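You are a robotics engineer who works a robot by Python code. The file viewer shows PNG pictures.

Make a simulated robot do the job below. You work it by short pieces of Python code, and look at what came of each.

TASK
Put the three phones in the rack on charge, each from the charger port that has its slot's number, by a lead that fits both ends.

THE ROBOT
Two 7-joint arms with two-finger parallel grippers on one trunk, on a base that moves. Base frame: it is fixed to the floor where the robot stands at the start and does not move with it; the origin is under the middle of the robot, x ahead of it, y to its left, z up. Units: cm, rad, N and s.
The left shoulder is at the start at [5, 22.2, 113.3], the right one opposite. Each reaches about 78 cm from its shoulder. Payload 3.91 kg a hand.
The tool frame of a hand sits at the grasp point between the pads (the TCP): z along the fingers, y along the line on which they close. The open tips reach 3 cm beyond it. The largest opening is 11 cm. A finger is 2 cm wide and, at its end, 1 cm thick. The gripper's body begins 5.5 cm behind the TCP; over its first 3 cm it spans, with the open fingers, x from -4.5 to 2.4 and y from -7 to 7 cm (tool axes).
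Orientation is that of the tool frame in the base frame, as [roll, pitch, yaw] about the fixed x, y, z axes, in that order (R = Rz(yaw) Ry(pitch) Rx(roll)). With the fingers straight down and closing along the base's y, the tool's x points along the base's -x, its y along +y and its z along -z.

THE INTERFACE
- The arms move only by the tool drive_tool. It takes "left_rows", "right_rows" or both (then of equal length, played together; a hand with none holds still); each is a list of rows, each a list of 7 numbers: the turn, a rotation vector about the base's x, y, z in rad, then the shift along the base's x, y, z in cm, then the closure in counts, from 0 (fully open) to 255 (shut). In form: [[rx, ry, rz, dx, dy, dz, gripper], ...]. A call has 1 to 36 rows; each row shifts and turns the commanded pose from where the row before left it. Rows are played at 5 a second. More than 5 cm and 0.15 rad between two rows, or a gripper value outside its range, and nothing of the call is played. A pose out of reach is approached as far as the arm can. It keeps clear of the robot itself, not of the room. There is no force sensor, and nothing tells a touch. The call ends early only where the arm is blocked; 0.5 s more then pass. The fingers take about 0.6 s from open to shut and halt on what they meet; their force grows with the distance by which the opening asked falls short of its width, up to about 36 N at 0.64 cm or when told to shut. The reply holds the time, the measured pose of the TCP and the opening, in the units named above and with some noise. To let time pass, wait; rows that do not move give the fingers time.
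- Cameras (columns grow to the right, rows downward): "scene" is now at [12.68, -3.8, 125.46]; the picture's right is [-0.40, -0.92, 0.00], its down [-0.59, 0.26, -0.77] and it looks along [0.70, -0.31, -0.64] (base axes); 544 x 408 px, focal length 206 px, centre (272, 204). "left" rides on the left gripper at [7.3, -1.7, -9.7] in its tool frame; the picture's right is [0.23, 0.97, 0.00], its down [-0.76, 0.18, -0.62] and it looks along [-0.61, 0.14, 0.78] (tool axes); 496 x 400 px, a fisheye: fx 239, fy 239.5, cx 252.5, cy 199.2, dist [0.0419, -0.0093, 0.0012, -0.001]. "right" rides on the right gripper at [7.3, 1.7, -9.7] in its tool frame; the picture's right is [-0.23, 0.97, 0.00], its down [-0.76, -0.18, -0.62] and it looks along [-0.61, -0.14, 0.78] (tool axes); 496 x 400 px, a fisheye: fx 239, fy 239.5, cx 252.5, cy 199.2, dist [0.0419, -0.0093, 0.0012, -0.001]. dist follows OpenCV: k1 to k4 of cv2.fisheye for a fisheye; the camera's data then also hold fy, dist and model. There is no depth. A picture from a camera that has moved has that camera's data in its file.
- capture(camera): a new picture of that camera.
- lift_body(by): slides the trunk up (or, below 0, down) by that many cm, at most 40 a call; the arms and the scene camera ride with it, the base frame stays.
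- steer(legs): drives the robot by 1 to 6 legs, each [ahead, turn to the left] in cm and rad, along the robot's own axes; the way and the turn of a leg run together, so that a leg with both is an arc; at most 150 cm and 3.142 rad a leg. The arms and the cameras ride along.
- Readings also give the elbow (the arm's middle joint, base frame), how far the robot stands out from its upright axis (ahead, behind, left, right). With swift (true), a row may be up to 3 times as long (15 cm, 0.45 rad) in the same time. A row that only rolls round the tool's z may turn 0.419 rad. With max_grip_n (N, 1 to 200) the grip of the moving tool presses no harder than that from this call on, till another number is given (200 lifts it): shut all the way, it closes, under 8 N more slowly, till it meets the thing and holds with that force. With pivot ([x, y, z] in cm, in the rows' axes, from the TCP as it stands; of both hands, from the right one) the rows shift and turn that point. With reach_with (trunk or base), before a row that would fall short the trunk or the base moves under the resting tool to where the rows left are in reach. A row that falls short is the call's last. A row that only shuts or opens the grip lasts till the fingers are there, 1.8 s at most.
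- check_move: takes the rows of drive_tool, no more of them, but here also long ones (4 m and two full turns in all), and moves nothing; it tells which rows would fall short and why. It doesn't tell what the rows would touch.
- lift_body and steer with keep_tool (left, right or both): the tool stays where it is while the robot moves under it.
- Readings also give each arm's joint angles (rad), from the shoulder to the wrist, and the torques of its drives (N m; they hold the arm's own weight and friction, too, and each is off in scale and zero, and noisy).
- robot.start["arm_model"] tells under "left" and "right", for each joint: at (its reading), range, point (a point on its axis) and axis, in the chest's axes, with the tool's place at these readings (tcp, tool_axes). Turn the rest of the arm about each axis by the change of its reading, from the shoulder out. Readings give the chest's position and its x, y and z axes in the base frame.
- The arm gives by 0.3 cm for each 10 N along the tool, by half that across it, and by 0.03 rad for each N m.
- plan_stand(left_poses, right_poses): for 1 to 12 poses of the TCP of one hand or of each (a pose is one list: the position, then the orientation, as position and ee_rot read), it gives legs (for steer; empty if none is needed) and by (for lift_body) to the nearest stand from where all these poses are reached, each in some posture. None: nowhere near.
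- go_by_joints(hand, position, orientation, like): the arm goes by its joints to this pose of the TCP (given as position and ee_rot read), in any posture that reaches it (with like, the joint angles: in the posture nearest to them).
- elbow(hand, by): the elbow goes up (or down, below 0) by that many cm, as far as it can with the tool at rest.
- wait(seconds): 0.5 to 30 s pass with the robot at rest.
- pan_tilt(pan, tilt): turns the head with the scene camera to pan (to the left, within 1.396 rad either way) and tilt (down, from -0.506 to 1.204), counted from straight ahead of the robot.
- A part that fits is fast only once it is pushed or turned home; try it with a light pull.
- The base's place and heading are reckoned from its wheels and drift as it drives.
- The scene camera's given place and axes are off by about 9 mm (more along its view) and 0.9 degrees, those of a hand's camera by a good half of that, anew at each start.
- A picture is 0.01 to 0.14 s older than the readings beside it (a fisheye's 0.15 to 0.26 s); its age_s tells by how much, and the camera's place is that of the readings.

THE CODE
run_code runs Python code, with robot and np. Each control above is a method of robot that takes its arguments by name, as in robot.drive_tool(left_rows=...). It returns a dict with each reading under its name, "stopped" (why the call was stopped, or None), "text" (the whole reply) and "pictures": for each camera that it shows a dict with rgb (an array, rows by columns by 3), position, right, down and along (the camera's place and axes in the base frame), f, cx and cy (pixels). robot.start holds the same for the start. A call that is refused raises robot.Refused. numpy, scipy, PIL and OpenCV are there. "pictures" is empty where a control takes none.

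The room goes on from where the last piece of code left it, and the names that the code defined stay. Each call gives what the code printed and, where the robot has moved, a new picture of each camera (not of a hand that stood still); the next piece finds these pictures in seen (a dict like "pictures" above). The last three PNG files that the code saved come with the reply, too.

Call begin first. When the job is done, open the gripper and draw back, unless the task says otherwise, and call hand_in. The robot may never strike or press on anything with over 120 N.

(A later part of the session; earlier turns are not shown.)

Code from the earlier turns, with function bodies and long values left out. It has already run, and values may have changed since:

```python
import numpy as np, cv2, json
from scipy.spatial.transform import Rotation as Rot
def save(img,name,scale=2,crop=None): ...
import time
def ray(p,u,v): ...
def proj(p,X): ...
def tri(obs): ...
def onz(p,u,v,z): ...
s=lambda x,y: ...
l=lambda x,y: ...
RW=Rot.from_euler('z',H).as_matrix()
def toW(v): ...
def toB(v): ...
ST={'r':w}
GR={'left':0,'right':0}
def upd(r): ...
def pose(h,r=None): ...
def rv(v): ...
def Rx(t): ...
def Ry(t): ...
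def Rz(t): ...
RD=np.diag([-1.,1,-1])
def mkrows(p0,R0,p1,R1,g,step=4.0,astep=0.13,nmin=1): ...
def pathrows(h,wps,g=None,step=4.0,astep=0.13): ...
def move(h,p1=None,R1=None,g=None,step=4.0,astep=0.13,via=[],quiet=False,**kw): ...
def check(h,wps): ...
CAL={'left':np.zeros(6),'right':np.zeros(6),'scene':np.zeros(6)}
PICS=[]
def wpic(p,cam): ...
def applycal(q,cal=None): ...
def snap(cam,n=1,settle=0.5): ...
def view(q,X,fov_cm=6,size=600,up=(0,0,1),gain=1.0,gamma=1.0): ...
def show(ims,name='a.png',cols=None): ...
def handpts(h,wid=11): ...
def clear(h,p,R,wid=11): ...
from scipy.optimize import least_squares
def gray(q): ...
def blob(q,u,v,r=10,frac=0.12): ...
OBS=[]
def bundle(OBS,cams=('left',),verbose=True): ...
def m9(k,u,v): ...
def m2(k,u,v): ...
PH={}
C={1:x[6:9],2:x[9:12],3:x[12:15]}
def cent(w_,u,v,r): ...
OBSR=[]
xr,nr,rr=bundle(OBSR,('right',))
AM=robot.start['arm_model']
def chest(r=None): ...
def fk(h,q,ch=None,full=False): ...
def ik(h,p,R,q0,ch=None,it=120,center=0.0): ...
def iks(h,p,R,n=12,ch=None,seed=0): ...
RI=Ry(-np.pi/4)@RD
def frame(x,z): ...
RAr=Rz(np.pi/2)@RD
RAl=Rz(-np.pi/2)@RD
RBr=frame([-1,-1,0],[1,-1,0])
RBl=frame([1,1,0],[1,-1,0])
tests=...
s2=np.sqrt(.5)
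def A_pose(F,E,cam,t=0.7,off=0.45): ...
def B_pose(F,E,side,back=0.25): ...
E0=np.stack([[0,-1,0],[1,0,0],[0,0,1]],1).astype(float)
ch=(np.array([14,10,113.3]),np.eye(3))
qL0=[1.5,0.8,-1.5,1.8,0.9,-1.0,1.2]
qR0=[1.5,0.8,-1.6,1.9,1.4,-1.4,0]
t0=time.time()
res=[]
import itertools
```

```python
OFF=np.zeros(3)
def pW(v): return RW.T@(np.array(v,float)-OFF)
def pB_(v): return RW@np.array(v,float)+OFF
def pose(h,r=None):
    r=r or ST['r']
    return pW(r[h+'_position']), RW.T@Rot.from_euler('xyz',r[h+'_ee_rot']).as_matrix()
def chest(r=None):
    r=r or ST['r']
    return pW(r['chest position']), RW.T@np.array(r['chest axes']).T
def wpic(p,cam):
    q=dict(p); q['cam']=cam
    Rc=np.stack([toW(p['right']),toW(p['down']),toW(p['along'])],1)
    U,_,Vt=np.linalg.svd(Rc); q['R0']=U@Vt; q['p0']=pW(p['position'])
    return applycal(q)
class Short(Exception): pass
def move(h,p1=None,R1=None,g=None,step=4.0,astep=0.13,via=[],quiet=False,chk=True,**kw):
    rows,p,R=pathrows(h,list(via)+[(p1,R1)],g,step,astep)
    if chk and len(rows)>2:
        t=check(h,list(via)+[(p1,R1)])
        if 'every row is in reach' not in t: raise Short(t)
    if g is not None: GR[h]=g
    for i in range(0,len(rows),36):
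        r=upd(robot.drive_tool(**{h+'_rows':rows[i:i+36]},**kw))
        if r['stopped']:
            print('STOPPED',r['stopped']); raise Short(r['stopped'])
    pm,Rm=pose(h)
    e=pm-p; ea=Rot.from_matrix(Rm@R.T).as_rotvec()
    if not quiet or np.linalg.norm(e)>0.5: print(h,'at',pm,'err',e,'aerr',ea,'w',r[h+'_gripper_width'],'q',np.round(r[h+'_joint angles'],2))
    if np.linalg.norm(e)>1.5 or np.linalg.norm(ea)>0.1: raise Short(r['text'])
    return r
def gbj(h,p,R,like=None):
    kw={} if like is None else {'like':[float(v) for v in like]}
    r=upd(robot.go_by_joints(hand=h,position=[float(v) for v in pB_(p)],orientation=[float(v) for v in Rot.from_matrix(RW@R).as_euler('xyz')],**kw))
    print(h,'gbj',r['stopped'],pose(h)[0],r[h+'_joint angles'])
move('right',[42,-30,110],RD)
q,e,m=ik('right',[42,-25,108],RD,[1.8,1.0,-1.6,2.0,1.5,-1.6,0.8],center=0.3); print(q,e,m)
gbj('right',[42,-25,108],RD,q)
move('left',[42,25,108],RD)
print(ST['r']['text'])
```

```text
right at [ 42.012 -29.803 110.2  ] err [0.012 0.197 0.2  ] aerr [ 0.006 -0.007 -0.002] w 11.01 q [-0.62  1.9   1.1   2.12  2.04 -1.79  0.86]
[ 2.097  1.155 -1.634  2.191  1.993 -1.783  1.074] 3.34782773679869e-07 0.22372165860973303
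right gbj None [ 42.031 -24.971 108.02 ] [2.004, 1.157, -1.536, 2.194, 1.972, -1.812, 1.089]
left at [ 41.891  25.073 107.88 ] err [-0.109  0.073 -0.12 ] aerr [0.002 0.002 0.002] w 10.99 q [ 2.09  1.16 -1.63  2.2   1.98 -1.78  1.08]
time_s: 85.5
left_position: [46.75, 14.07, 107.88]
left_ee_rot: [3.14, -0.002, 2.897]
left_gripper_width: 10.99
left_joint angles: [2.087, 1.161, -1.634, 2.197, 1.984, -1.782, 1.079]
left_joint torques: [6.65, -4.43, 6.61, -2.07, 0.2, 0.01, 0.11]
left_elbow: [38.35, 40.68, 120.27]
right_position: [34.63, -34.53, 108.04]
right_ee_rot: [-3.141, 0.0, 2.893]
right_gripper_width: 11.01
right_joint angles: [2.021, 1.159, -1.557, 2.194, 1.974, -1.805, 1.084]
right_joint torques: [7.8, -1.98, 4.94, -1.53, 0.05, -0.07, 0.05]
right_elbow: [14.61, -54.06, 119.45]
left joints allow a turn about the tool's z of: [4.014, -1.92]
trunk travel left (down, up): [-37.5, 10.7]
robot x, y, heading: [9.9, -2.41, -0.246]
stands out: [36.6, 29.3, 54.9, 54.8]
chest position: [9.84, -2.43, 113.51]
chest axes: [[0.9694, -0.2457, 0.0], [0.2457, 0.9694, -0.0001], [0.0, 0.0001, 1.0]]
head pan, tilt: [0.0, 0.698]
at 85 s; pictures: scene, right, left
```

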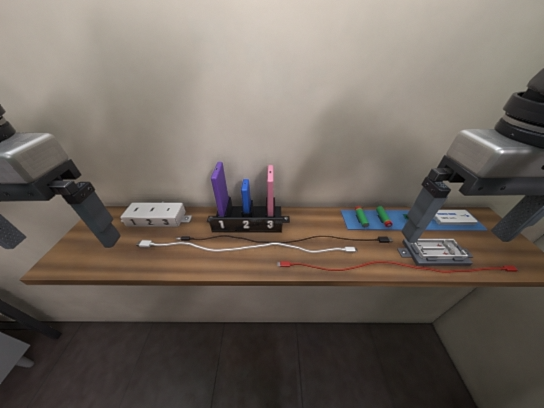

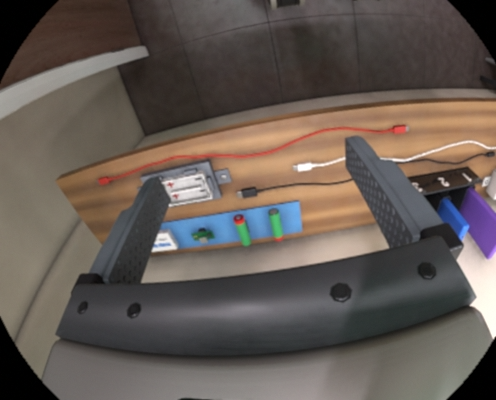

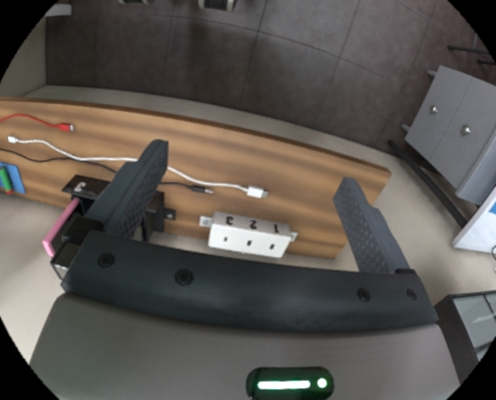

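```python
r=upd(robot.steer(legs=[[-11,0],[0,0.87],[17,0],[0,-0.72]])); print(r['stopped'],r['robot x, y, heading'],chest())
print(pose('left'),pose('right'))
move('left',[58,26,106],RD)
q1=snap('left',2)
def mark(q,pts,scale=2):
    im=cv2.resize(q['rgb'],None,fx=scale,fy=scale,interpolation=cv2.INTER_CUBIC)
    for X in pts:
        u,v=(proj(q,X)+0.5)*scale-0.5
        if np.isfinite(u): cv2.drawMarker(im,(int(round(u)),int(round(v))),(0,255,0),cv2.MARKER_CROSS,9,1)
    return im
show([mark(q1,[C[1],C[2],C[3],PH[1][0],PH[2][0]])])
```

```text
None [12.48, 10.07, -0.098] (array([  9.741,  12.986, 113.43 ]), array([[ 0.989, -0.148,  0.   ],
       [ 0.148,  0.989,  0.   ],
       [-0.   , -0.   ,  1.   ]]))
(array([ 37.568,  42.464, 107.88 ]), array([[-0.989, -0.15 , -0.005],
       [-0.15 ,  0.989, -0.   ],
       [ 0.005,  0.001, -1.   ]])) (array([ 45.179,  -7.068, 108.1  ]), array([[-0.989, -0.146, -0.   ],
       [-0.146,  0.989,  0.001],
       [ 0.   ,  0.001, -1.   ]]))
left at [ 58.069  25.863 106.23 ] err [ 0.069 -0.137  0.23 ] aerr [-0.005  0.002  0.008] w 10.99 q [ 1.89  0.29 -1.67  1.29  1.87 -1.65  0.86]
at 94 s; pictures: scene, right, left, a.png
```

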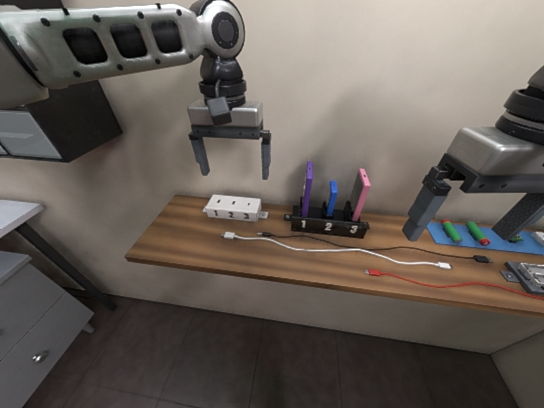

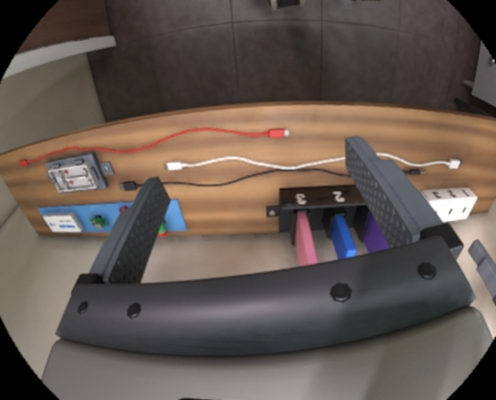

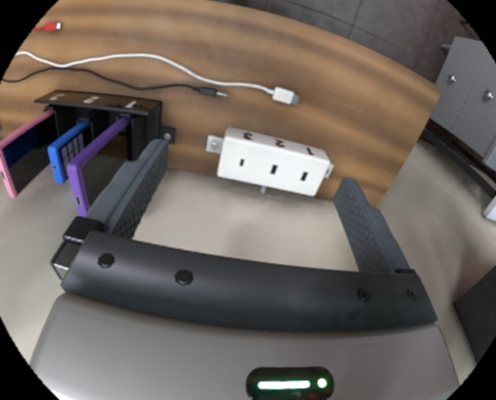

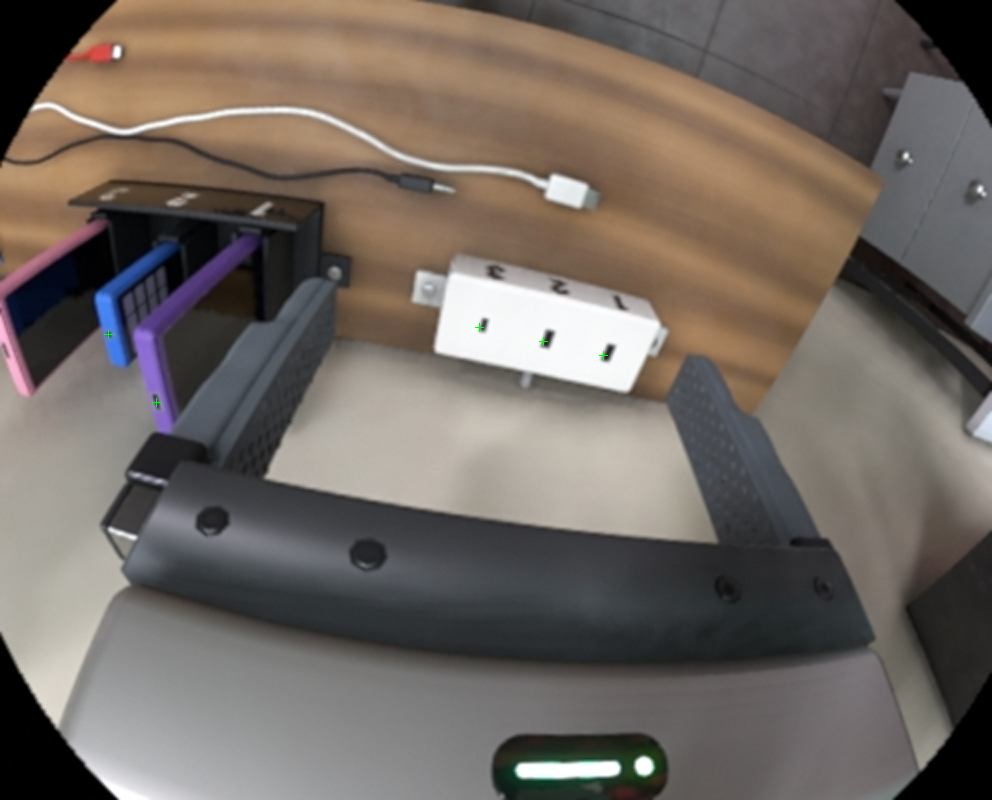

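```python
def grip(h,g,**kw):
    GR[h]=g
    r=upd(robot.drive_tool(**{h+'_rows':[[0,0,0,0,0,0,g]]},**kw))
    return r[h+'_gripper_width']
def hp(q,h): return q['left'] if h=='left' else q['righth']
def fingerpts(q,h,w):
    p,R=hp(q,h); o=[]
    for s_ in(-1,1):
        for x_ in(-1,1):
            for dy in(0,1): o.append(p+R@[x_,s_*(w/2+dy),3])
    return o
move('left',[48,45,106],RD)
ims=[]
for h in('left','right'):
    for g in(128,190,255):
        w_=grip(h,g); q=snap(h,2); w_=ST['r'][h+'_gripper_width']; print(h,g,w_)
        q['w']=w_
        im=mark(q,fingerpts(q,h,w_),3)
        ims.append(im[330:700,450:1050])
show(ims,cols=3)
qR=ST['r']['right_joint angles']
for nm,R in(('RAl',RAl),('RAr',RAr)):
    print(nm,[(np.round(o[0],2),round(o[1],2)) for o in iks('right',[56.8,30.3,89.2],R,16)])
```

```text
left at [ 47.934  44.871 105.8  ] err [-0.066 -0.129 -0.2  ] aerr [ 0.004 -0.    -0.007] w 10.99 q [ 1.94  0.98 -1.67  1.82  1.82 -1.72  0.69]
left 128 5.49
left 190 2.81
left 255 0.0
right 128 5.5
right 190 2.78
right 255 0.01
RAl [(array([ 1.49, -0.22, -1.67,  0.85, -1.57,  1.46, -0.36]), np.float64(0.19))]
RAr [(array([ 1.47, -0.21, -1.63,  0.85, -1.62,  1.48,  2.78]), np.float64(0.19)), (array([ 1.21, -0.27, -1.08,  0.85,  0.91, -1.74, -0.45]), np.float64(0.13))]
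at 103 s; pictures: scene, right, left, a.png
```

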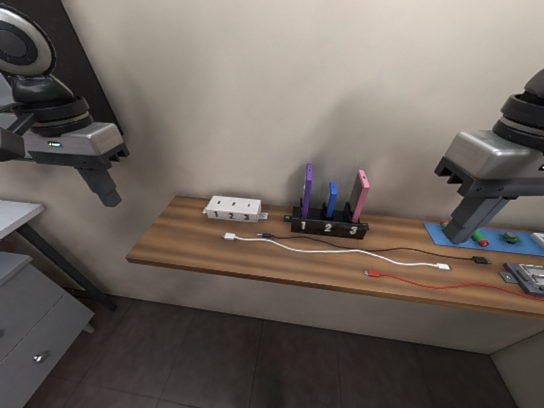

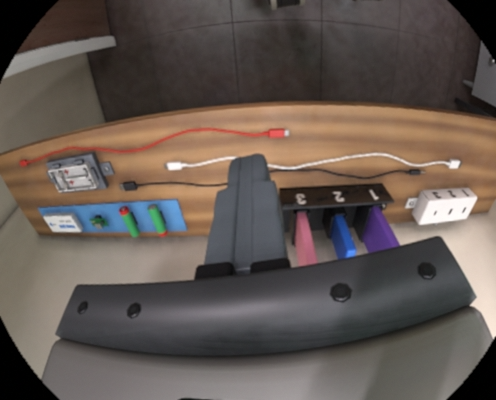

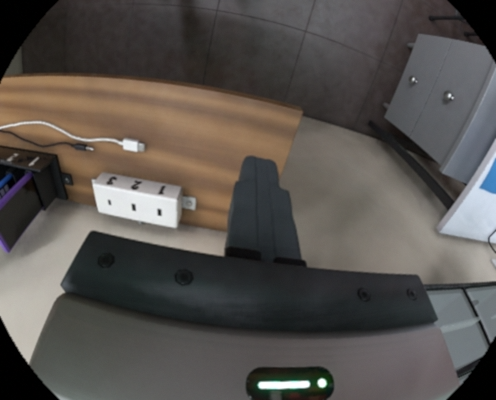

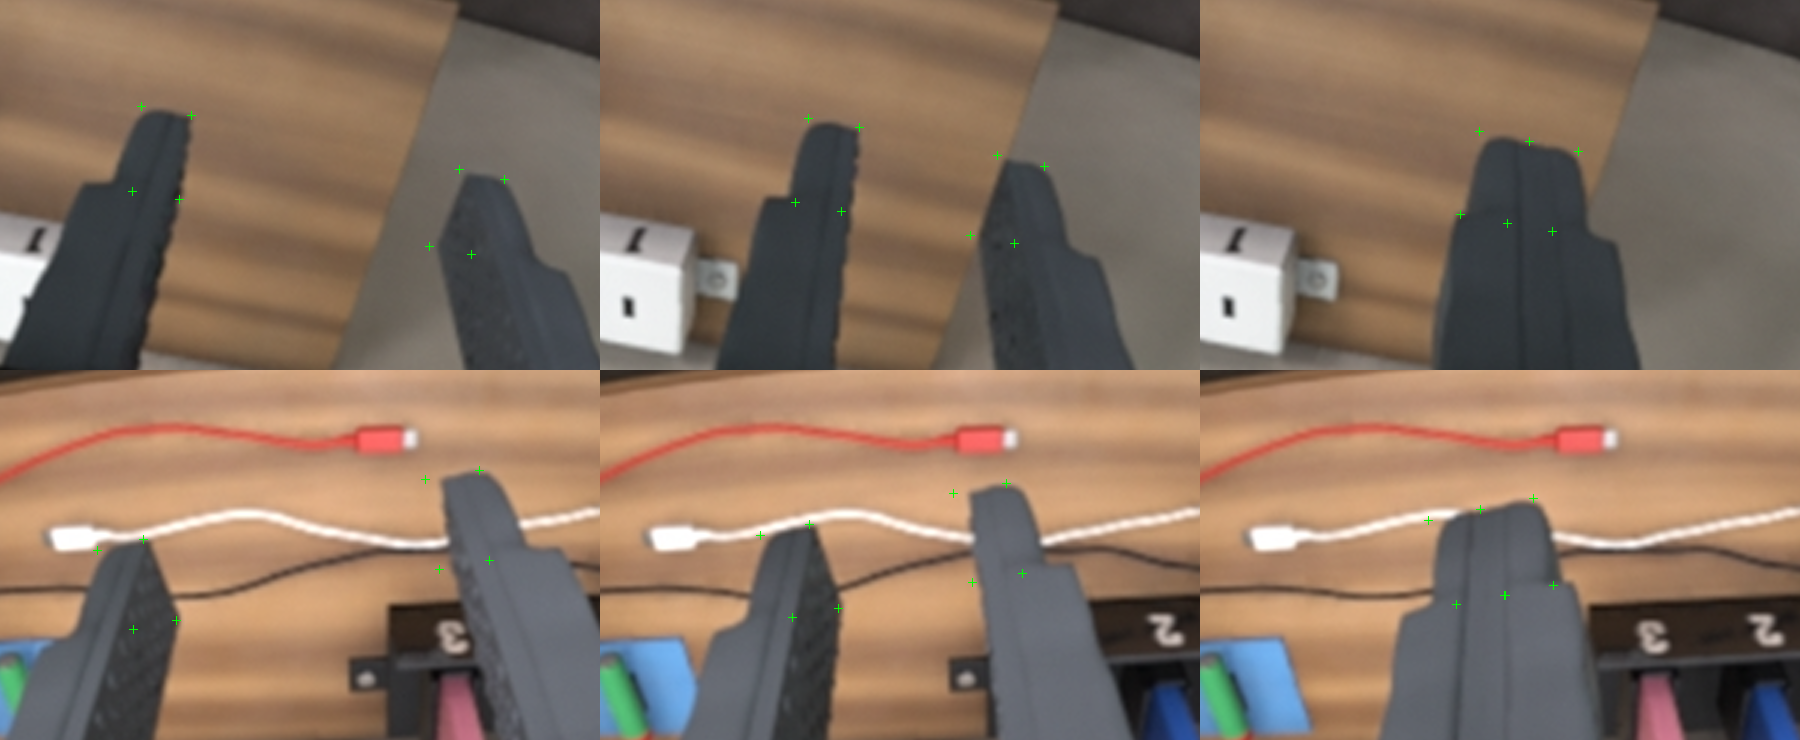

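```python
fp=[q for q in PICS if 'w' in q]
def zoom(q,u,v,r=15,s=12,gamma=1.0,grid=True):
    u0,v0=int(round(u))-r,int(round(v))-r
    M=np.array([[1/s,0,u0],[0,1/s,v0]])
    im=cv2.warpAffine(q['rgb'],M,(2*r*s,2*r*s),flags=cv2.INTER_CUBIC|cv2.WARP_INVERSE_MAP)
    im=((im/255.)**gamma*255).astype(np.uint8)
    if grid:
        for k in range(2*r):
            if (u0+k)%5==0:
                cv2.line(im,(k*s,0),(k*s,8),(255,255,0),1); cv2.putText(im,str(u0+k),(k*s-12,20),0,0.38,(255,255,0),1)
            if (v0+k)%5==0:
                cv2.line(im,(0,k*s),(8,k*s),(255,255,0),1); cv2.putText(im,str(v0+k),(10,k*s+4),0,0.38,(255,255,0),1)
    return im,(u0,v0)
ims=[];org=[]
for q in [fp[0],fp[1],fp[3],fp[4]]:
    h=q['cam']; p,R=hp(q,h)
    for s_ in(-1,1):
        u,v=proj(q,p+R@[1,s_*(q['w']/2+0.1),3]); im,o=zoom(q,u,v,15,12,0.7); ims.append(im); org.append(o); print(h,q['w'],s_,u,v,o)
show(ims,cols=4)
```

```text
left 5.49 -1 211.6784712138497 147.60988068729435 (197, 133)
left 5.49 1 304.28364298285993 166.3518378142283 (289, 151)
left 2.81 -1 234.22042138323633 151.82430111289764 (219, 137)
left 2.81 1 283.5838908665403 161.83449147519215 (269, 147)
right 5.5 -1 195.72120740291632 166.4120658995273 (181, 151)
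right 5.5 1 293.2594606466306 145.78433061086486 (278, 131)
right 2.78 -1 217.65137027938044 161.37112047862678 (203, 146)
right 2.78 1 269.07934092449545 150.46779547640892 (254, 135)
at 103 s; pictures: a.png
```

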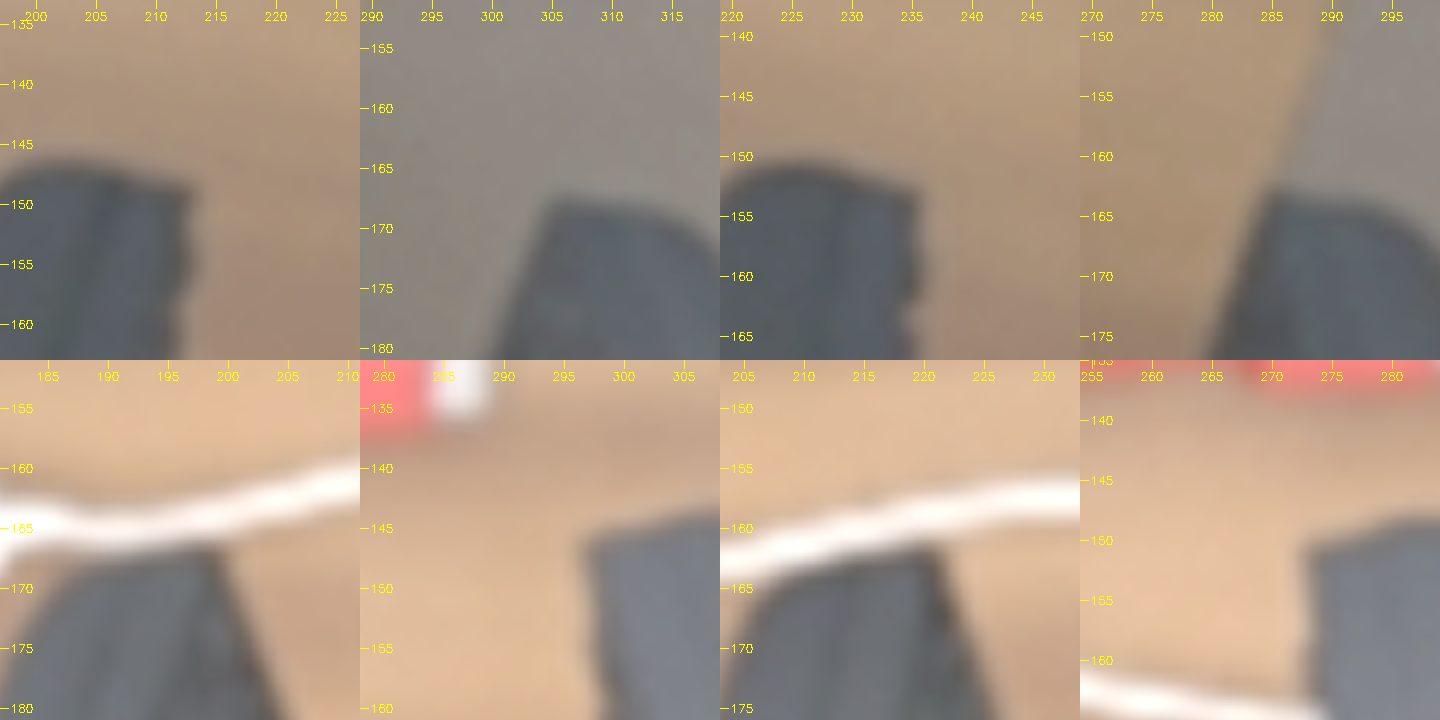

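```python
FOBS=[(fp[0]['id'],-1,213.3,148.4),(fp[0]['id'],1,304.5,167.2),(fp[1]['id'],-1,235.8,152.6),(fp[1]['id'],1,284.3,162.5),
      (fp[3]['id'],-1,199.3,165.7),(fp[3]['id'],1,296.2,145.6),(fp[4]['id'],-1,221.2,160.7),(fp[4]['id'],1,272.2,150.4)]
r=upd(robot.steer(legs=[[0,0.2]])); print(r['stopped'],chest())
grip('left',128); grip('right',128)
move('left',[36,58,106],Rz(0.35)@RD)
r2=[]
views=[([52,22,109],RD),([58,28,99],RD),([59,31,98],Rz(-0.7)@RD),([58,31,97],RAl)]
for p,R in views: print(clear('right',p,R))
for p,R in views:
    move('right',p,R); q=snap('right',3); r2.append(q['id'])
show([mark(PICS[i],[C[1],C[2],C[3],PH[1][0],PH[2][0]],1.6) for i in r2],cols=2)
```

```text
None (array([  9.7  ,  12.944, 113.76 ]), array([[ 0.939, -0.343,  0.   ],
       [ 0.343,  0.939, -0.   ],
       [ 0.   ,  0.   ,  1.   ]]))
left at [ 35.853  57.934 106.01 ] err [-0.147 -0.066  0.01 ] aerr [-0.003  0.    -0.001] w 5.49 q [ 1.95  1.2  -1.65  1.85  1.78 -1.79  0.67]
{'amax': np.float64(57.0), 'zmin': np.float64(106.0), 'bmin': np.float64(14.9), 'bmax': np.float64(29.1)}
{'amax': np.float64(63.0), 'zmin': np.float64(96.0), 'bmin': np.float64(20.9), 'bmax': np.float64(35.1)}
{'amax': np.float64(67.0), 'zmin': np.float64(95.0), 'bmin': np.float64(22.7), 'bmax': np.float64(40.8)}
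{'amax': np.float64(65.1), 'zmin': np.float64(94.0), 'bmin': np.float64(26.0), 'bmax': np.float64(40.8)}
right at [ 51.868  22.071 109.21 ] err [-0.132  0.071  0.21 ] aerr [-0.001  0.008 -0.005] w 5.52 q [ 1.96  0.4  -1.6   1.6   1.94 -1.68  1.57]
right at [58.036 27.958 98.9  ] err [ 0.036 -0.042 -0.1  ] aerr [0.003 0.    0.006] w 5.52 q [ 1.75  0.2  -1.71  1.25  1.77 -1.52  1.38]
right at [58.854 31.217 97.87 ] err [-0.146  0.217 -0.13 ] aerr [-0.008 -0.002 -0.008] w 5.52 q [ 1.74  0.06 -1.76  1.05  1.8  -1.51  2.02]
right at [58.161 30.815 96.87 ] err [ 0.161 -0.185 -0.13 ] aerr [0.003 0.002 0.   ] w 5.52 q [ 1.75  0.09 -1.81  1.12  1.83 -1.45  2.92]
at 115 s; pictures: scene, right, left, a.png
```

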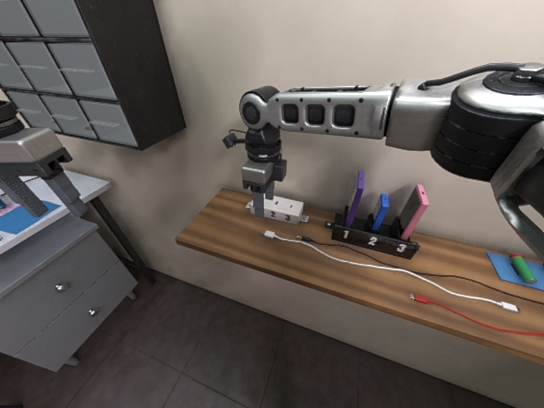

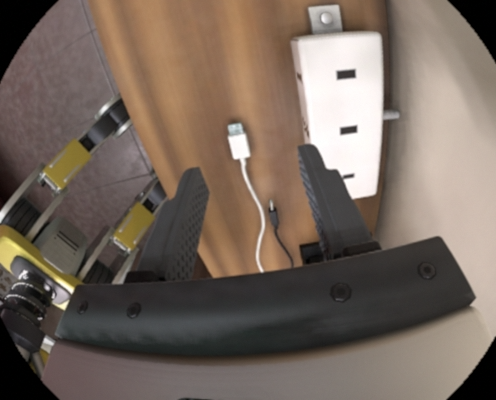

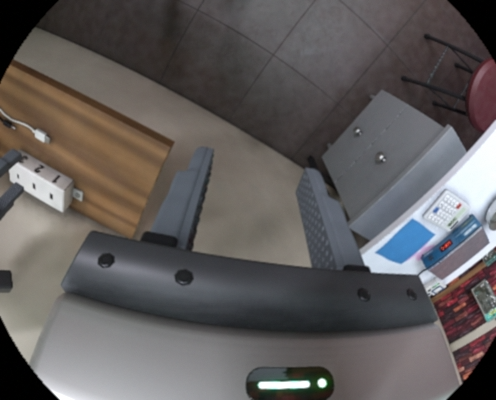

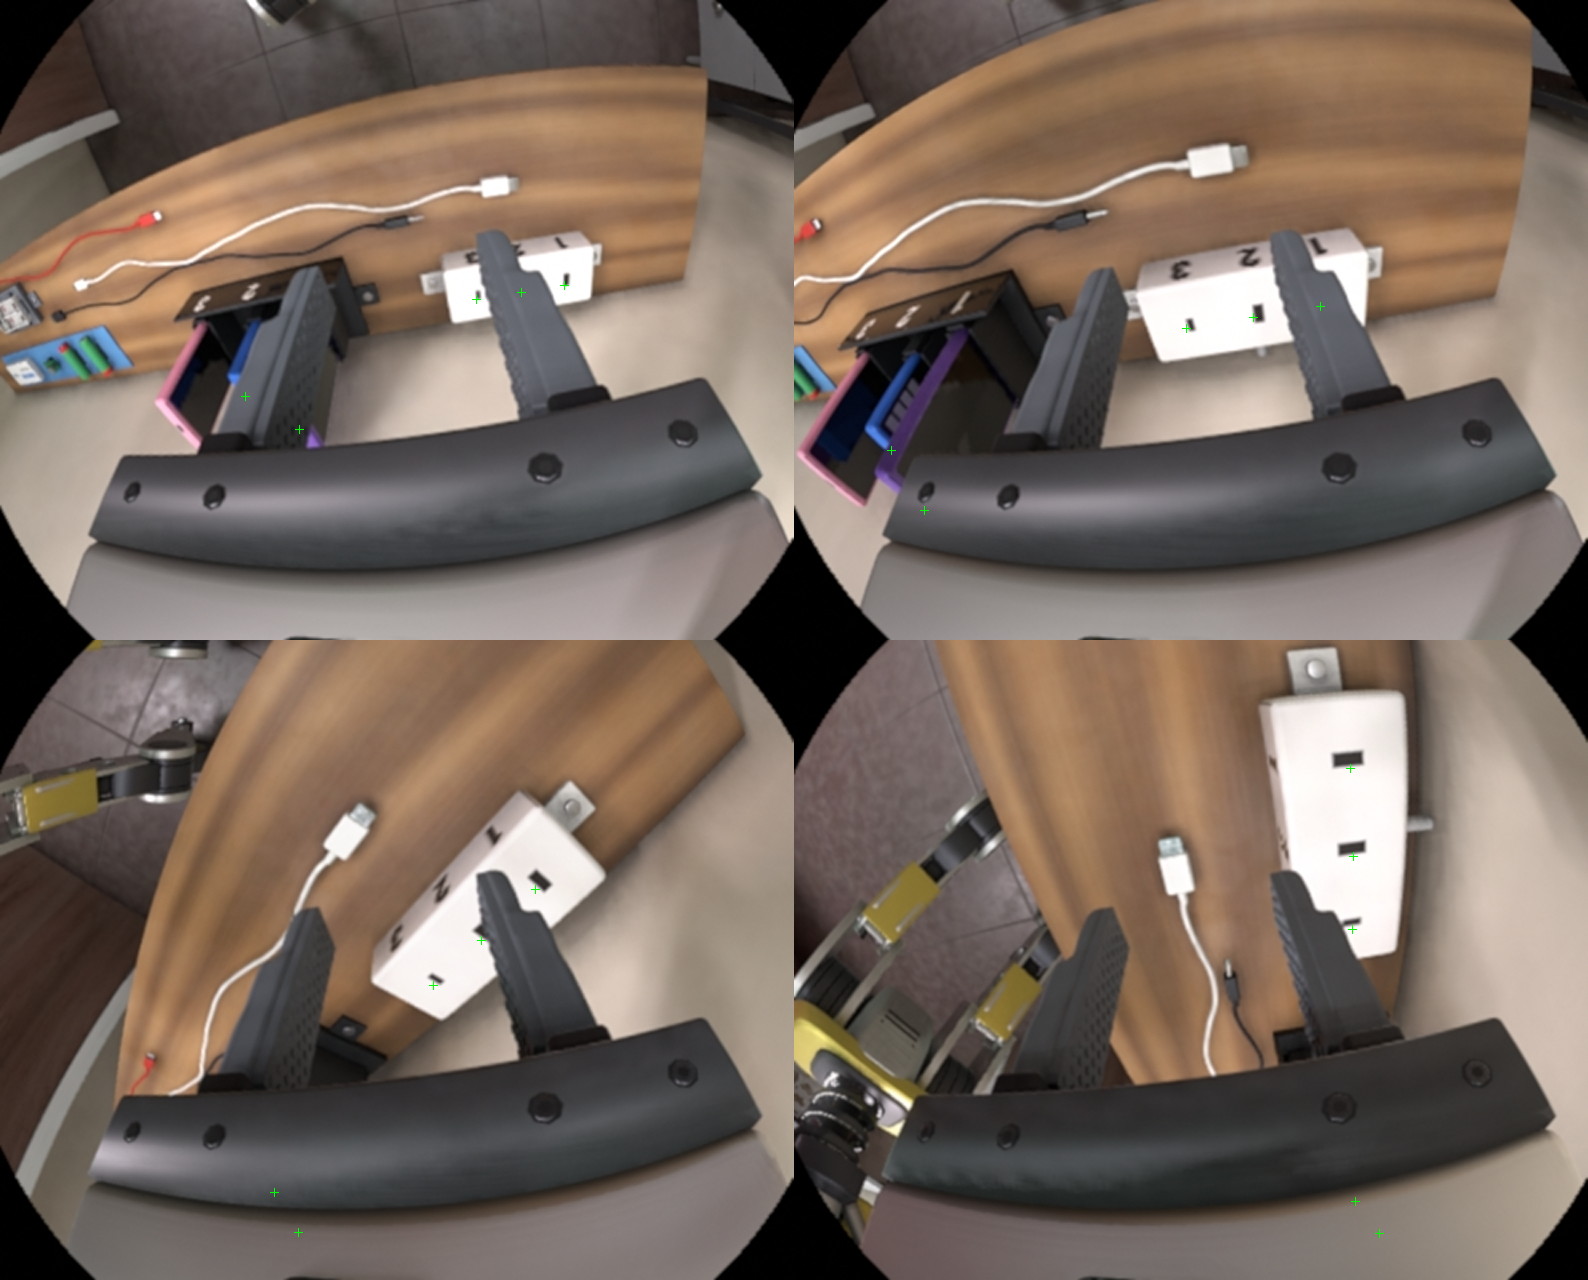

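```python
OBS2=[]
for k,d in {0:{1:(566,280)},1:{2:(1258,313),3:(1190,324)},2:{1:(540,880),3:(436,979)},3:{1:(1348,759),2:(1352,848)}}.items():
    for j,(u,v) in d.items():
        u=(u-794*(k%2))/1.6; v=(v-640*(k//2))/1.6
        OBS2.append((r2[k],'c%d'%j,*blob(PICS[r2[k]],u,v,12 if k==3 else 8)))
def bundle2(OBSa,OBSb):
    ALL=OBSa+OBSb; names=sorted(set(o[1] for o in ALL)); cams=('left','right')
    X0=[tri([(PICS[o[0]],o[2],o[3]) for o in OBSa if o[1]==n])[0] for n in names]
    def res(x):
        out=[]; cache={}
        def get(i):
            if i not in cache:
                q=dict(PICS[i]); c=cams.index(q['cam']); cache[i]=applycal(q,x[6*c:6*c+6])
            return cache[i]
        for k,(i,n,u,v) in enumerate(ALL):
            j=16+3*names.index(n); X=x[j:j+3]
            if k>=len(OBSa): X=Rz(x[14])@(X-[65,30,0])+[65+x[12],30+x[13],0]
            out+=list(proj(get(i),X)-[u,v])
        for i,s_,u,v in FOBS:
            q=get(i); p,R=hp(q,q['cam'])
            out+=list(1.5*(proj(q,p+R@[1,s_*(q['w']/2+x[15]),3])-[u,v]))
        for k in range(2): out+=list(x[6*k:6*k+3]/0.007*0.5)+list(x[6*k+3:6*k+6]/0.4*0.5)
        out+=[x[14]/0.005*0.5]
        return np.array(out)
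    s=least_squares(res,np.concatenate([CAL['left'],CAL['right'],np.zeros(4)]+X0),loss='soft_l1',f_scale=1.0)
    r=res(s.x); n=len(ALL)
    print('rms',np.sqrt((r[:2*n]**2).mean()),'b',r[2*len(OBSa):2*n],'fing',r[2*n:2*n+16]/1.5)
    print(np.round(s.x[:6],4).tolist(),np.round(s.x[6:12],4).tolist(),s.x[12:16])
    for j,nm in enumerate(names): print(nm,s.x[16+3*j:19+3*j])
    return s.x,names
xb,nb=bundle2(OBS+OBSR,OBS2)
```

```text
rms 0.581779664625631 b [ 0.271  0.871  0.227 -0.37   0.774 -0.103 -0.214  0.311  0.064  0.105 -0.111  0.309 -0.082  0.127] fing [-0.112  0.09   0.109 -0.19  -0.182  0.098 -0.239  0.032 -0.35   0.549 -0.554 -0.267 -0.209  0.384 -0.519 -0.304]
[0.0067, -0.0022, 0.0062, -0.2785, -0.2338, -0.0996] [0.0116, 0.0093, 0.0095, -0.1712, -0.19, 0.7774] [-0.171  0.422  0.     0.082]
c1 [65.745 33.863 89.568]
c2 [65.679 29.623 89.514]
c3 [65.541 25.435 89.601]
p1 [ 51.99  -40.425  87.175]
p2 [ 54.227 -40.487  87.175]
s [ 53.254 -31.975  86.28 ]
at 115 s; pictures: none, as the robot has not moved
```

```python
CAL['left']=xb[:6].copy(); CAL['right']=xb[6:12].copy()
d=np.array([xb[12],xb[13],0]); OFF=OFF+RW@d
for i in r2:
    PICS[i]['p0']=PICS[i]['p0']-d
    for k in('left','righth'): PICS[i][k]=(PICS[i][k][0]-d,PICS[i][k][1])
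for q in PICS: applycal(q)
C={1:xb[16:19].copy(),2:xb[19:22].copy(),3:xb[22:25].copy()}
def planeview(q,O,ex,ey,wid=6,size=600,gamma=1.0,grid=1.0,lab=None):
    "picture rectified on the plane through O; ex to the right, ey up"
    O,ex,ey=[np.array(v,float) for v in(O,ex,ey)]
    s=wid/size; u,v=np.meshgrid(np.arange(size)-size/2,np.arange(size)-size/2)
    pts=O+u.reshape(-1,1)*s*ex-v.reshape(-1,1)*s*ey
    uv=proj(q,pts).astype(np.float32).reshape(size,size,2)
    im=cv2.remap(q['rgb'],uv[...,0],uv[...,1],cv2.INTER_CUBIC)
    im=((im/255.)**gamma*255).astype(np.uint8)
    if grid:
        n=int(wid/2/grid)
        for i in range(-n,n+1):
            for j in range(-n,n+1):
                cv2.drawMarker(im,(int(round(size/2+i*grid/s)),int(round(size/2+j*grid/s))),(0,255,0) if (i or j) else (255,0,0),cv2.MARKER_CROSS,7,1)
    if lab: cv2.putText(im,lab,(5,15),0,0.5,(255,255,0),1)
    return im
def top(q,O,**k): return planeview(q,O,[0,-1,0],[1,0,0],**k)
def rel(h,dp=(0,0,0),w=(0,0,0),n=1,g=None,**kw):
    g=GR[h] if g is None else g; GR[h]=g
    rows=[list(map(float,list(toB(np.array(w)/n))+list(toB(np.array(dp)/n))+[g]))]*n
    r=upd(robot.drive_tool(**{h+'_rows':rows},**kw))
    if r['stopped']: print('STOPPED',r['stopped'])
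    return pose(h)[0]
p0=pose('right')[0]
for dp in [(0,0,0),(0,0,0),(0.05,0,0),(0.05,0,0),(0.05,0,0),(-0.05,0,0),(-0.05,0,0),(-0.05,0,0),(0,0.05,0),(0,0.05,0),(0,-0.05,0),(0,-0.05,0),(0,0,-0.1),(0,0,-0.1),(0,0,-0.1),(0,0,0.3)]:
    print(dp,rel('right',dp)-p0,ST['r']['right_joint torques'],ST['r']['chest position'],ST['r']['time_s'])
show([top(PICS[i],[56.8,29,86.7]) for i in r2[1:]],cols=3)
```

```text
(0, 0, 0) [0. 0. 0.] [15.61, 0.68, 5.61, -1.14, 0.0, -0.02, 0.05] [12.56, 10.22, 114.03] 115.1
(0, 0, 0) [-0.002  0.01   0.   ] [15.57, 0.76, 4.96, -0.86, -0.01, 0.01, 0.1] [12.56, 10.22, 114.03] 115.4
(0.05, 0, 0) [-0.012  0.007  0.   ] [15.7, 0.84, 5.38, -1.06, 0.0, 0.02, 0.09] [12.56, 10.22, 114.03] 115.7
(0.05, 0, 0) [0.128 0.022 0.18 ] [15.24, 0.42, 5.56, -1.56, -0.02, -0.04, 0.07] [12.56, 10.22, 114.03] 116.1
(0.05, 0, 0) [0.116 0.029 0.17 ] [15.31, 0.19, 5.28, -0.82, -0.01, 0.04, 0.12] [12.55, 10.22, 114.03] 116.4
(-0.05, 0, 0) [0.112 0.008 0.25 ] [16.26, 0.97, 5.53, -0.86, 0.03, -0.09, 0.13] [12.56, 10.22, 114.03] 117.0
(-0.05, 0, 0) [0.112 0.008 0.26 ] [15.84, 0.94, 5.0, -1.06, -0.02, 0.01, 0.09] [12.56, 10.22, 114.03] 117.3
(-0.05, 0, 0) [-0.068  0.065  0.12 ] [16.21, 1.2, 5.59, -1.12, 0.09, -0.12, 0.07] [12.56, 10.22, 114.03] 118.0
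(0, 0.05, 0) [-0.022  0.252  0.16 ] [15.09, 0.41, 5.45, -1.23, -0.03, -0.07, 0.15] [12.56, 10.22, 114.03] 118.4
(0, 0.05, 0) [-0.022  0.252  0.15 ] [15.37, 0.63, 5.46, -0.94, 0.0, 0.02, 0.14] [12.56, 10.21, 114.03] 118.7
(0, -0.05, 0) [-0.034  0.259  0.14 ] [15.69, 0.79, 5.54, -0.6, 0.01, -0.04, 0.12] [12.56, 10.22, 114.03] 119.0
(0, -0.05, 0) [-0.102  0.036  0.06 ] [16.29, 1.14, 5.23, -0.83, 0.0, 0.09, 0.09] [12.56, 10.21, 114.03] 119.6
(0, 0, -0.1) [ 0.068  0.141 -0.02 ] [15.18, 0.52, 5.14, -0.75, -0.04, 0.08, 0.13] [12.56, 10.22, 114.03] 120.2
(0, 0, -0.1) [ 0.085  0.032 -0.15 ] [15.49, 0.73, 5.04, -1.03, -0.04, 0.04, 0.13] [12.56, 10.22, 114.03] 120.7
(0, 0, -0.1) [ 0.08   0.092 -0.32 ] [15.28, 0.89, 5.2, -0.8, -0.03, 0.09, 0.12] [12.56, 10.22, 114.03] 121.2
(0, 0, 0.3) [-0.085  0.051  0.06 ] [15.97, 1.41, 5.27, -1.0, 0.04, -0.05, 0.12] [12.55, 10.22, 114.03] 121.7
at 122 s; pictures: scene, a.png
```

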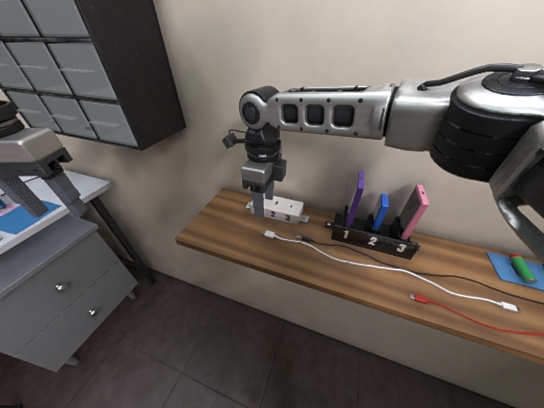

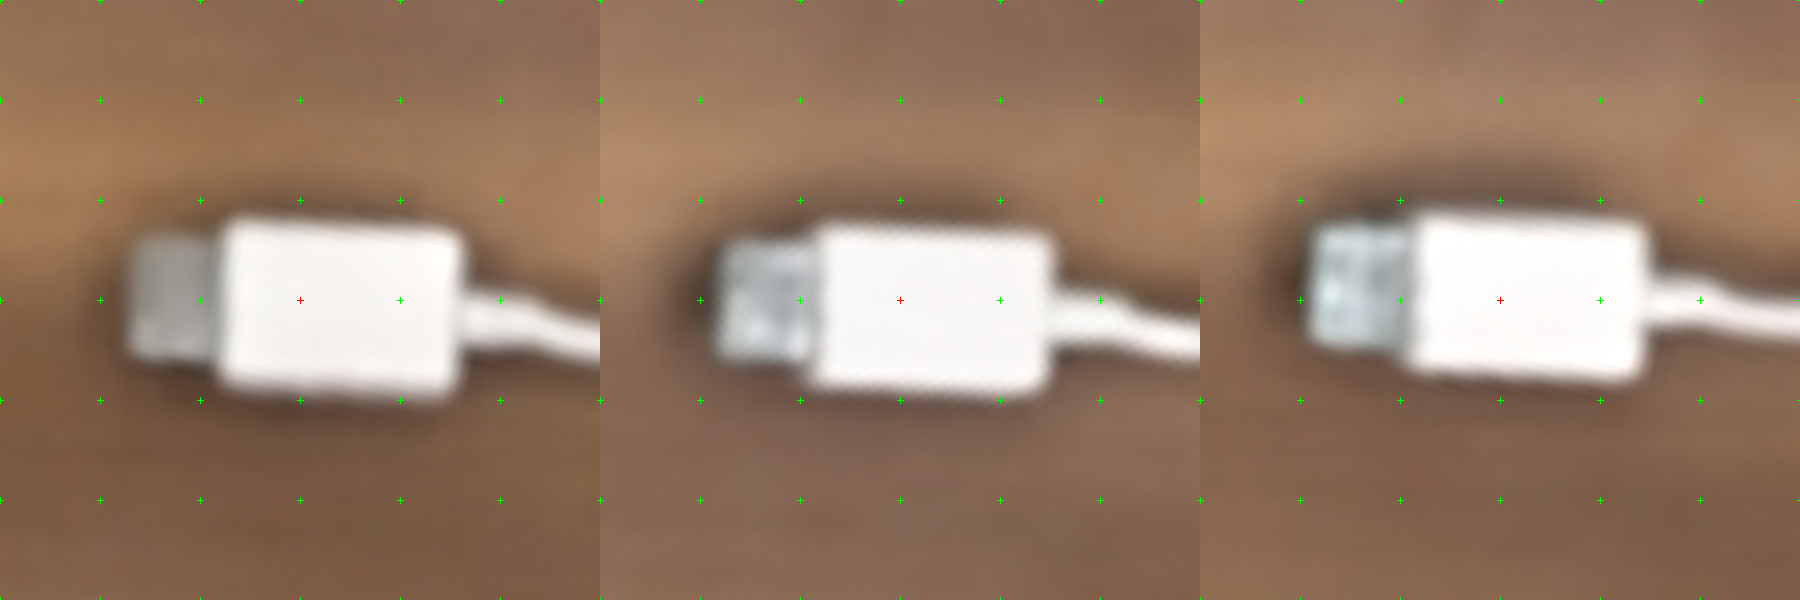

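```python
CMD={h:pose(h) for h in('left','right')}
def pathrows(h,wps,g=None,step=4.0,astep=0.13):
    p,R=CMD[h]; rows=[]
    g=GR[h] if g is None else g
    for (p1,R1) in wps:
        p1=p if p1 is None else np.array(p1,float); R1=R if R1 is None else R1
        rows+=mkrows(p,R,p1,R1,g,step,astep); p,R=p1,R1
    return rows,p,R
def move(h,p1=None,R1=None,g=None,step=4.0,astep=0.13,via=[],quiet=False,chk=True,**kw):
    rows,p,R=pathrows(h,list(via)+[(p1,R1)],g,step,astep)
    if chk and len(rows)>2:
        t=check(h,list(via)+[(p1,R1)])
        if 'every row is in reach' not in t: raise Short(t)
    if g is not None: GR[h]=g
    for i in range(0,len(rows),36):
        r=upd(robot.drive_tool(**{h+'_rows':rows[i:i+36]},**kw))
        if r['stopped']:
            CMD[h]=pose(h); print('STOPPED',r['text']); raise Short(r['stopped'])
    CMD[h]=(p,R); pm,Rm=pose(h)
    e=pm-p; ea=Rot.from_matrix(Rm@R.T).as_rotvec()
    if not quiet or np.linalg.norm(e)>0.8: print(h,'at',pm,'err',e,'aerr',ea,'w',r[h+'_gripper_width'],'q',np.round(r[h+'_joint angles'],2))
    if np.linalg.norm(e)>1.5 or np.linalg.norm(ea)>0.1:
        CMD[h]=pose(h); raise Short(r['text'])
    return r
def rel(h,dp=(0,0,0),w=(0,0,0),n=1,g=None,**kw):
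    g=GR[h] if g is None else g; GR[h]=g
    rows=[list(map(float,list(toB(np.array(w)/n))+list(toB(np.array(dp)/n))+[g]))]*n
    r=upd(robot.drive_tool(**{h+'_rows':rows},**kw))
    CMD[h]=(CMD[h][0]+np.array(dp),rv(w)@CMD[h][1])
    if r['stopped']: print('STOPPED',r['text']); CMD[h]=pose(h)
    return pose(h)[0]
def cnt(w): return int(round(255*(1-w/11.)))
def Eflat(ang): # plug lying flat, tip direction at angle ang from +a towards +b
    e1=np.array([np.cos(ang),np.sin(ang),0]); e3=np.array([0,0,1.]); return np.stack([e1,np.cross(e3,e1),e3],1)
E=Eflat(np.pi/2-0.05); F=np.array([56.82,29.82,86.3])
pA,RA=A_pose(F,E,1,0.8)
print(pA)
move('right',pA+[0,0,2.5],RA,g=cnt(3.2))
move('right',pA+[0,0,1.0],RA,step=0.5)
q=snap('right',3)
show([cv2.resize(q['rgb'],None,fx=1.5,fy=1.5),top(q,[56.8,29,86.7])])
```

```text
[56.842 30.269 88.98 ]
right at [56.916 30.366 91.61 ] err [0.073 0.096 0.13 ] aerr [-0.    -0.002 -0.003] w 3.2 q [ 1.78  0.06 -2.01  1.19  1.93 -1.27  3.  ]
right at [56.996 30.376 89.92 ] err [ 0.153  0.106 -0.06 ] aerr [-0.    -0.002 -0.001] w 3.2 q [ 1.74  0.05 -2.02  1.18  1.91 -1.24  3.  ]
at 124 s; pictures: scene, right, a.png
```

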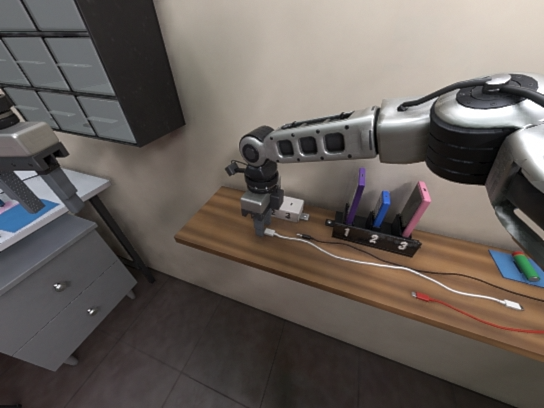

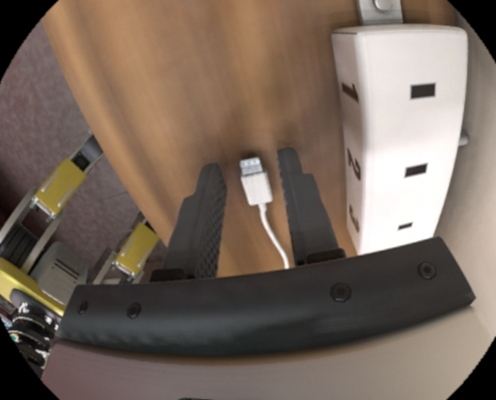

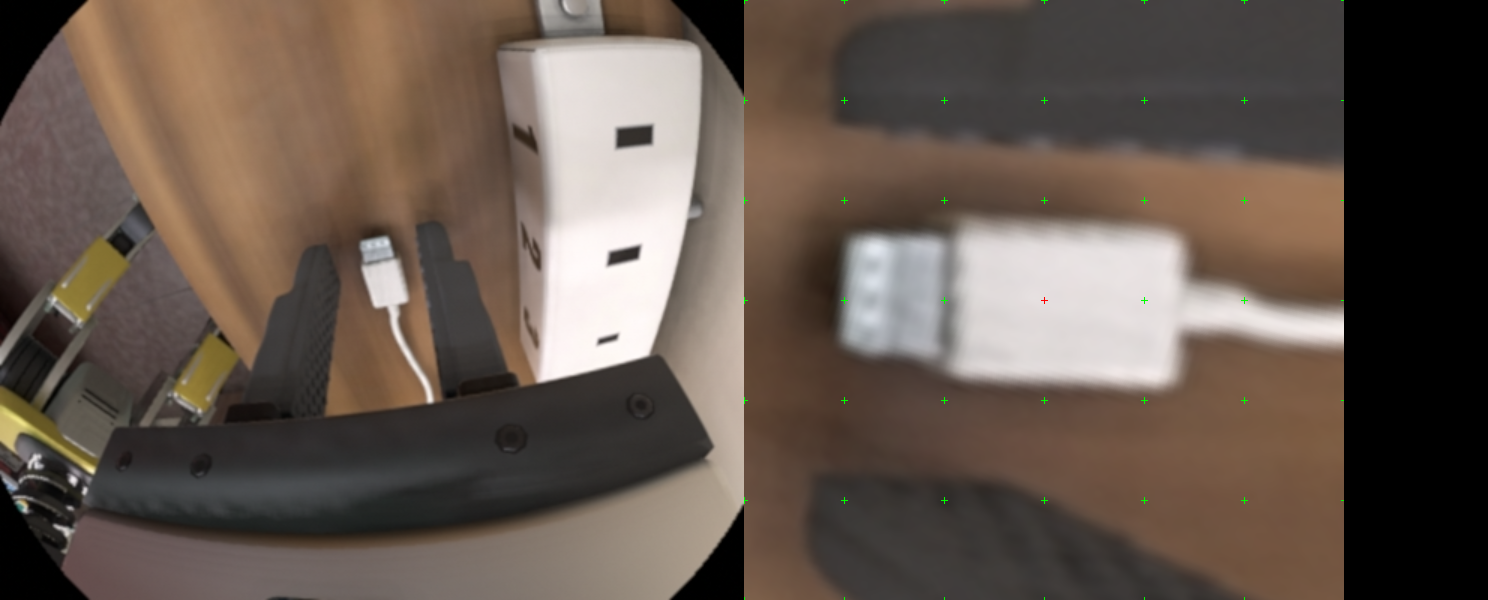

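```python
rel('right',(-0.15,0,0))
for k in range(12):
    p=rel('right',(0,0,-0.15)); e=p-CMD['right'][0]
    print(p,e,ST['r']['right_joint torques'])
    if e[2]>0.17: break
```

```text
[56.732 30.319 89.87 ] [0.039 0.05  0.04 ] [14.7, 0.56, 4.98, -1.68, -0.03, 0.08, 0.08]
[56.763 30.399 89.66 ] [ 0.071  0.13  -0.02 ] [15.18, 0.45, 5.08, -1.78, -0.01, -0.05, 0.1]
[56.761 30.409 89.5  ] [ 0.068  0.14  -0.03 ] [14.91, 0.55, 4.85, -1.62, -0.09, 0.1, 0.12]
[56.804 30.4   89.5  ] [0.112 0.13  0.12 ] [15.17, 0.59, 4.81, -1.94, -0.1, 0.07, 0.14]
[56.661 30.394 89.36 ] [-0.031  0.125  0.13 ] [15.1, 0.6, 4.92, -1.67, -0.07, 0.08, 0.14]
[56.836 30.438 89.06 ] [ 0.143  0.169 -0.02 ] [15.16, 0.51, 4.76, -1.72, -0.03, 0.04, 0.1]
[56.821 30.373 88.95 ] [0.129 0.103 0.02 ] [14.66, 0.49, 4.89, -1.67, -0.06, 0.05, 0.08]
[56.821 30.373 88.95 ] [0.129 0.103 0.17 ] [12.98, -0.02, 4.22, -1.39, -0.11, 0.2, 0.12]
at 129 s; pictures: scene, right
```

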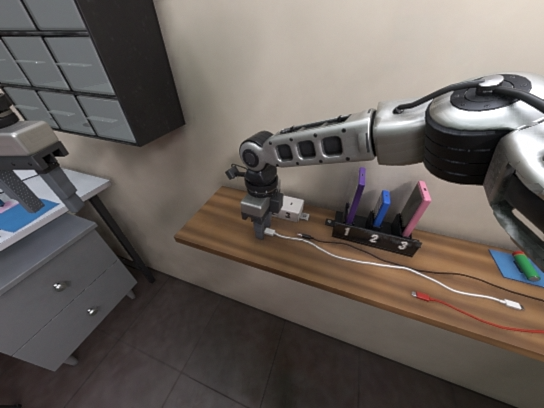

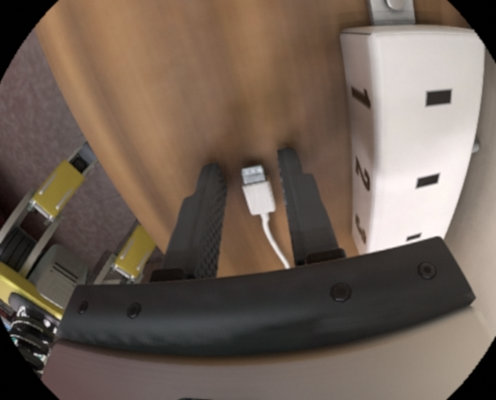

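```python
ZS=85.95
print(rel('right',(0,-0.04,0.24)))
print(grip('right',cnt(2.0)))
print(grip('right',255,max_grip_n=20)); upd(robot.wait(seconds=0.7)); print(ST['r']['right_gripper_width'],pose('right')[0])
qa=snap('right',2)
move('right',CMD['right'][0]+[0,0,6],step=1.5)
qb=snap('right',2)
show([cv2.resize(x_['rgb'][100:300,150:350],None,fx=3,fy=3,interpolation=cv2.INTER_CUBIC) for x_ in(qa,qb)])
```

```text
[56.821 30.373 88.95 ]
2.01
1.51
1.51 [56.795 30.315 89.04 ]
right at [56.781 30.043 95.07 ] err [ 0.088 -0.186  0.05 ] aerr [-0.    -0.002 -0.001] w 1.51 q [ 1.85  0.07 -2.    1.21  1.99 -1.31  2.99]
at 133 s; pictures: scene, right, a.png
```

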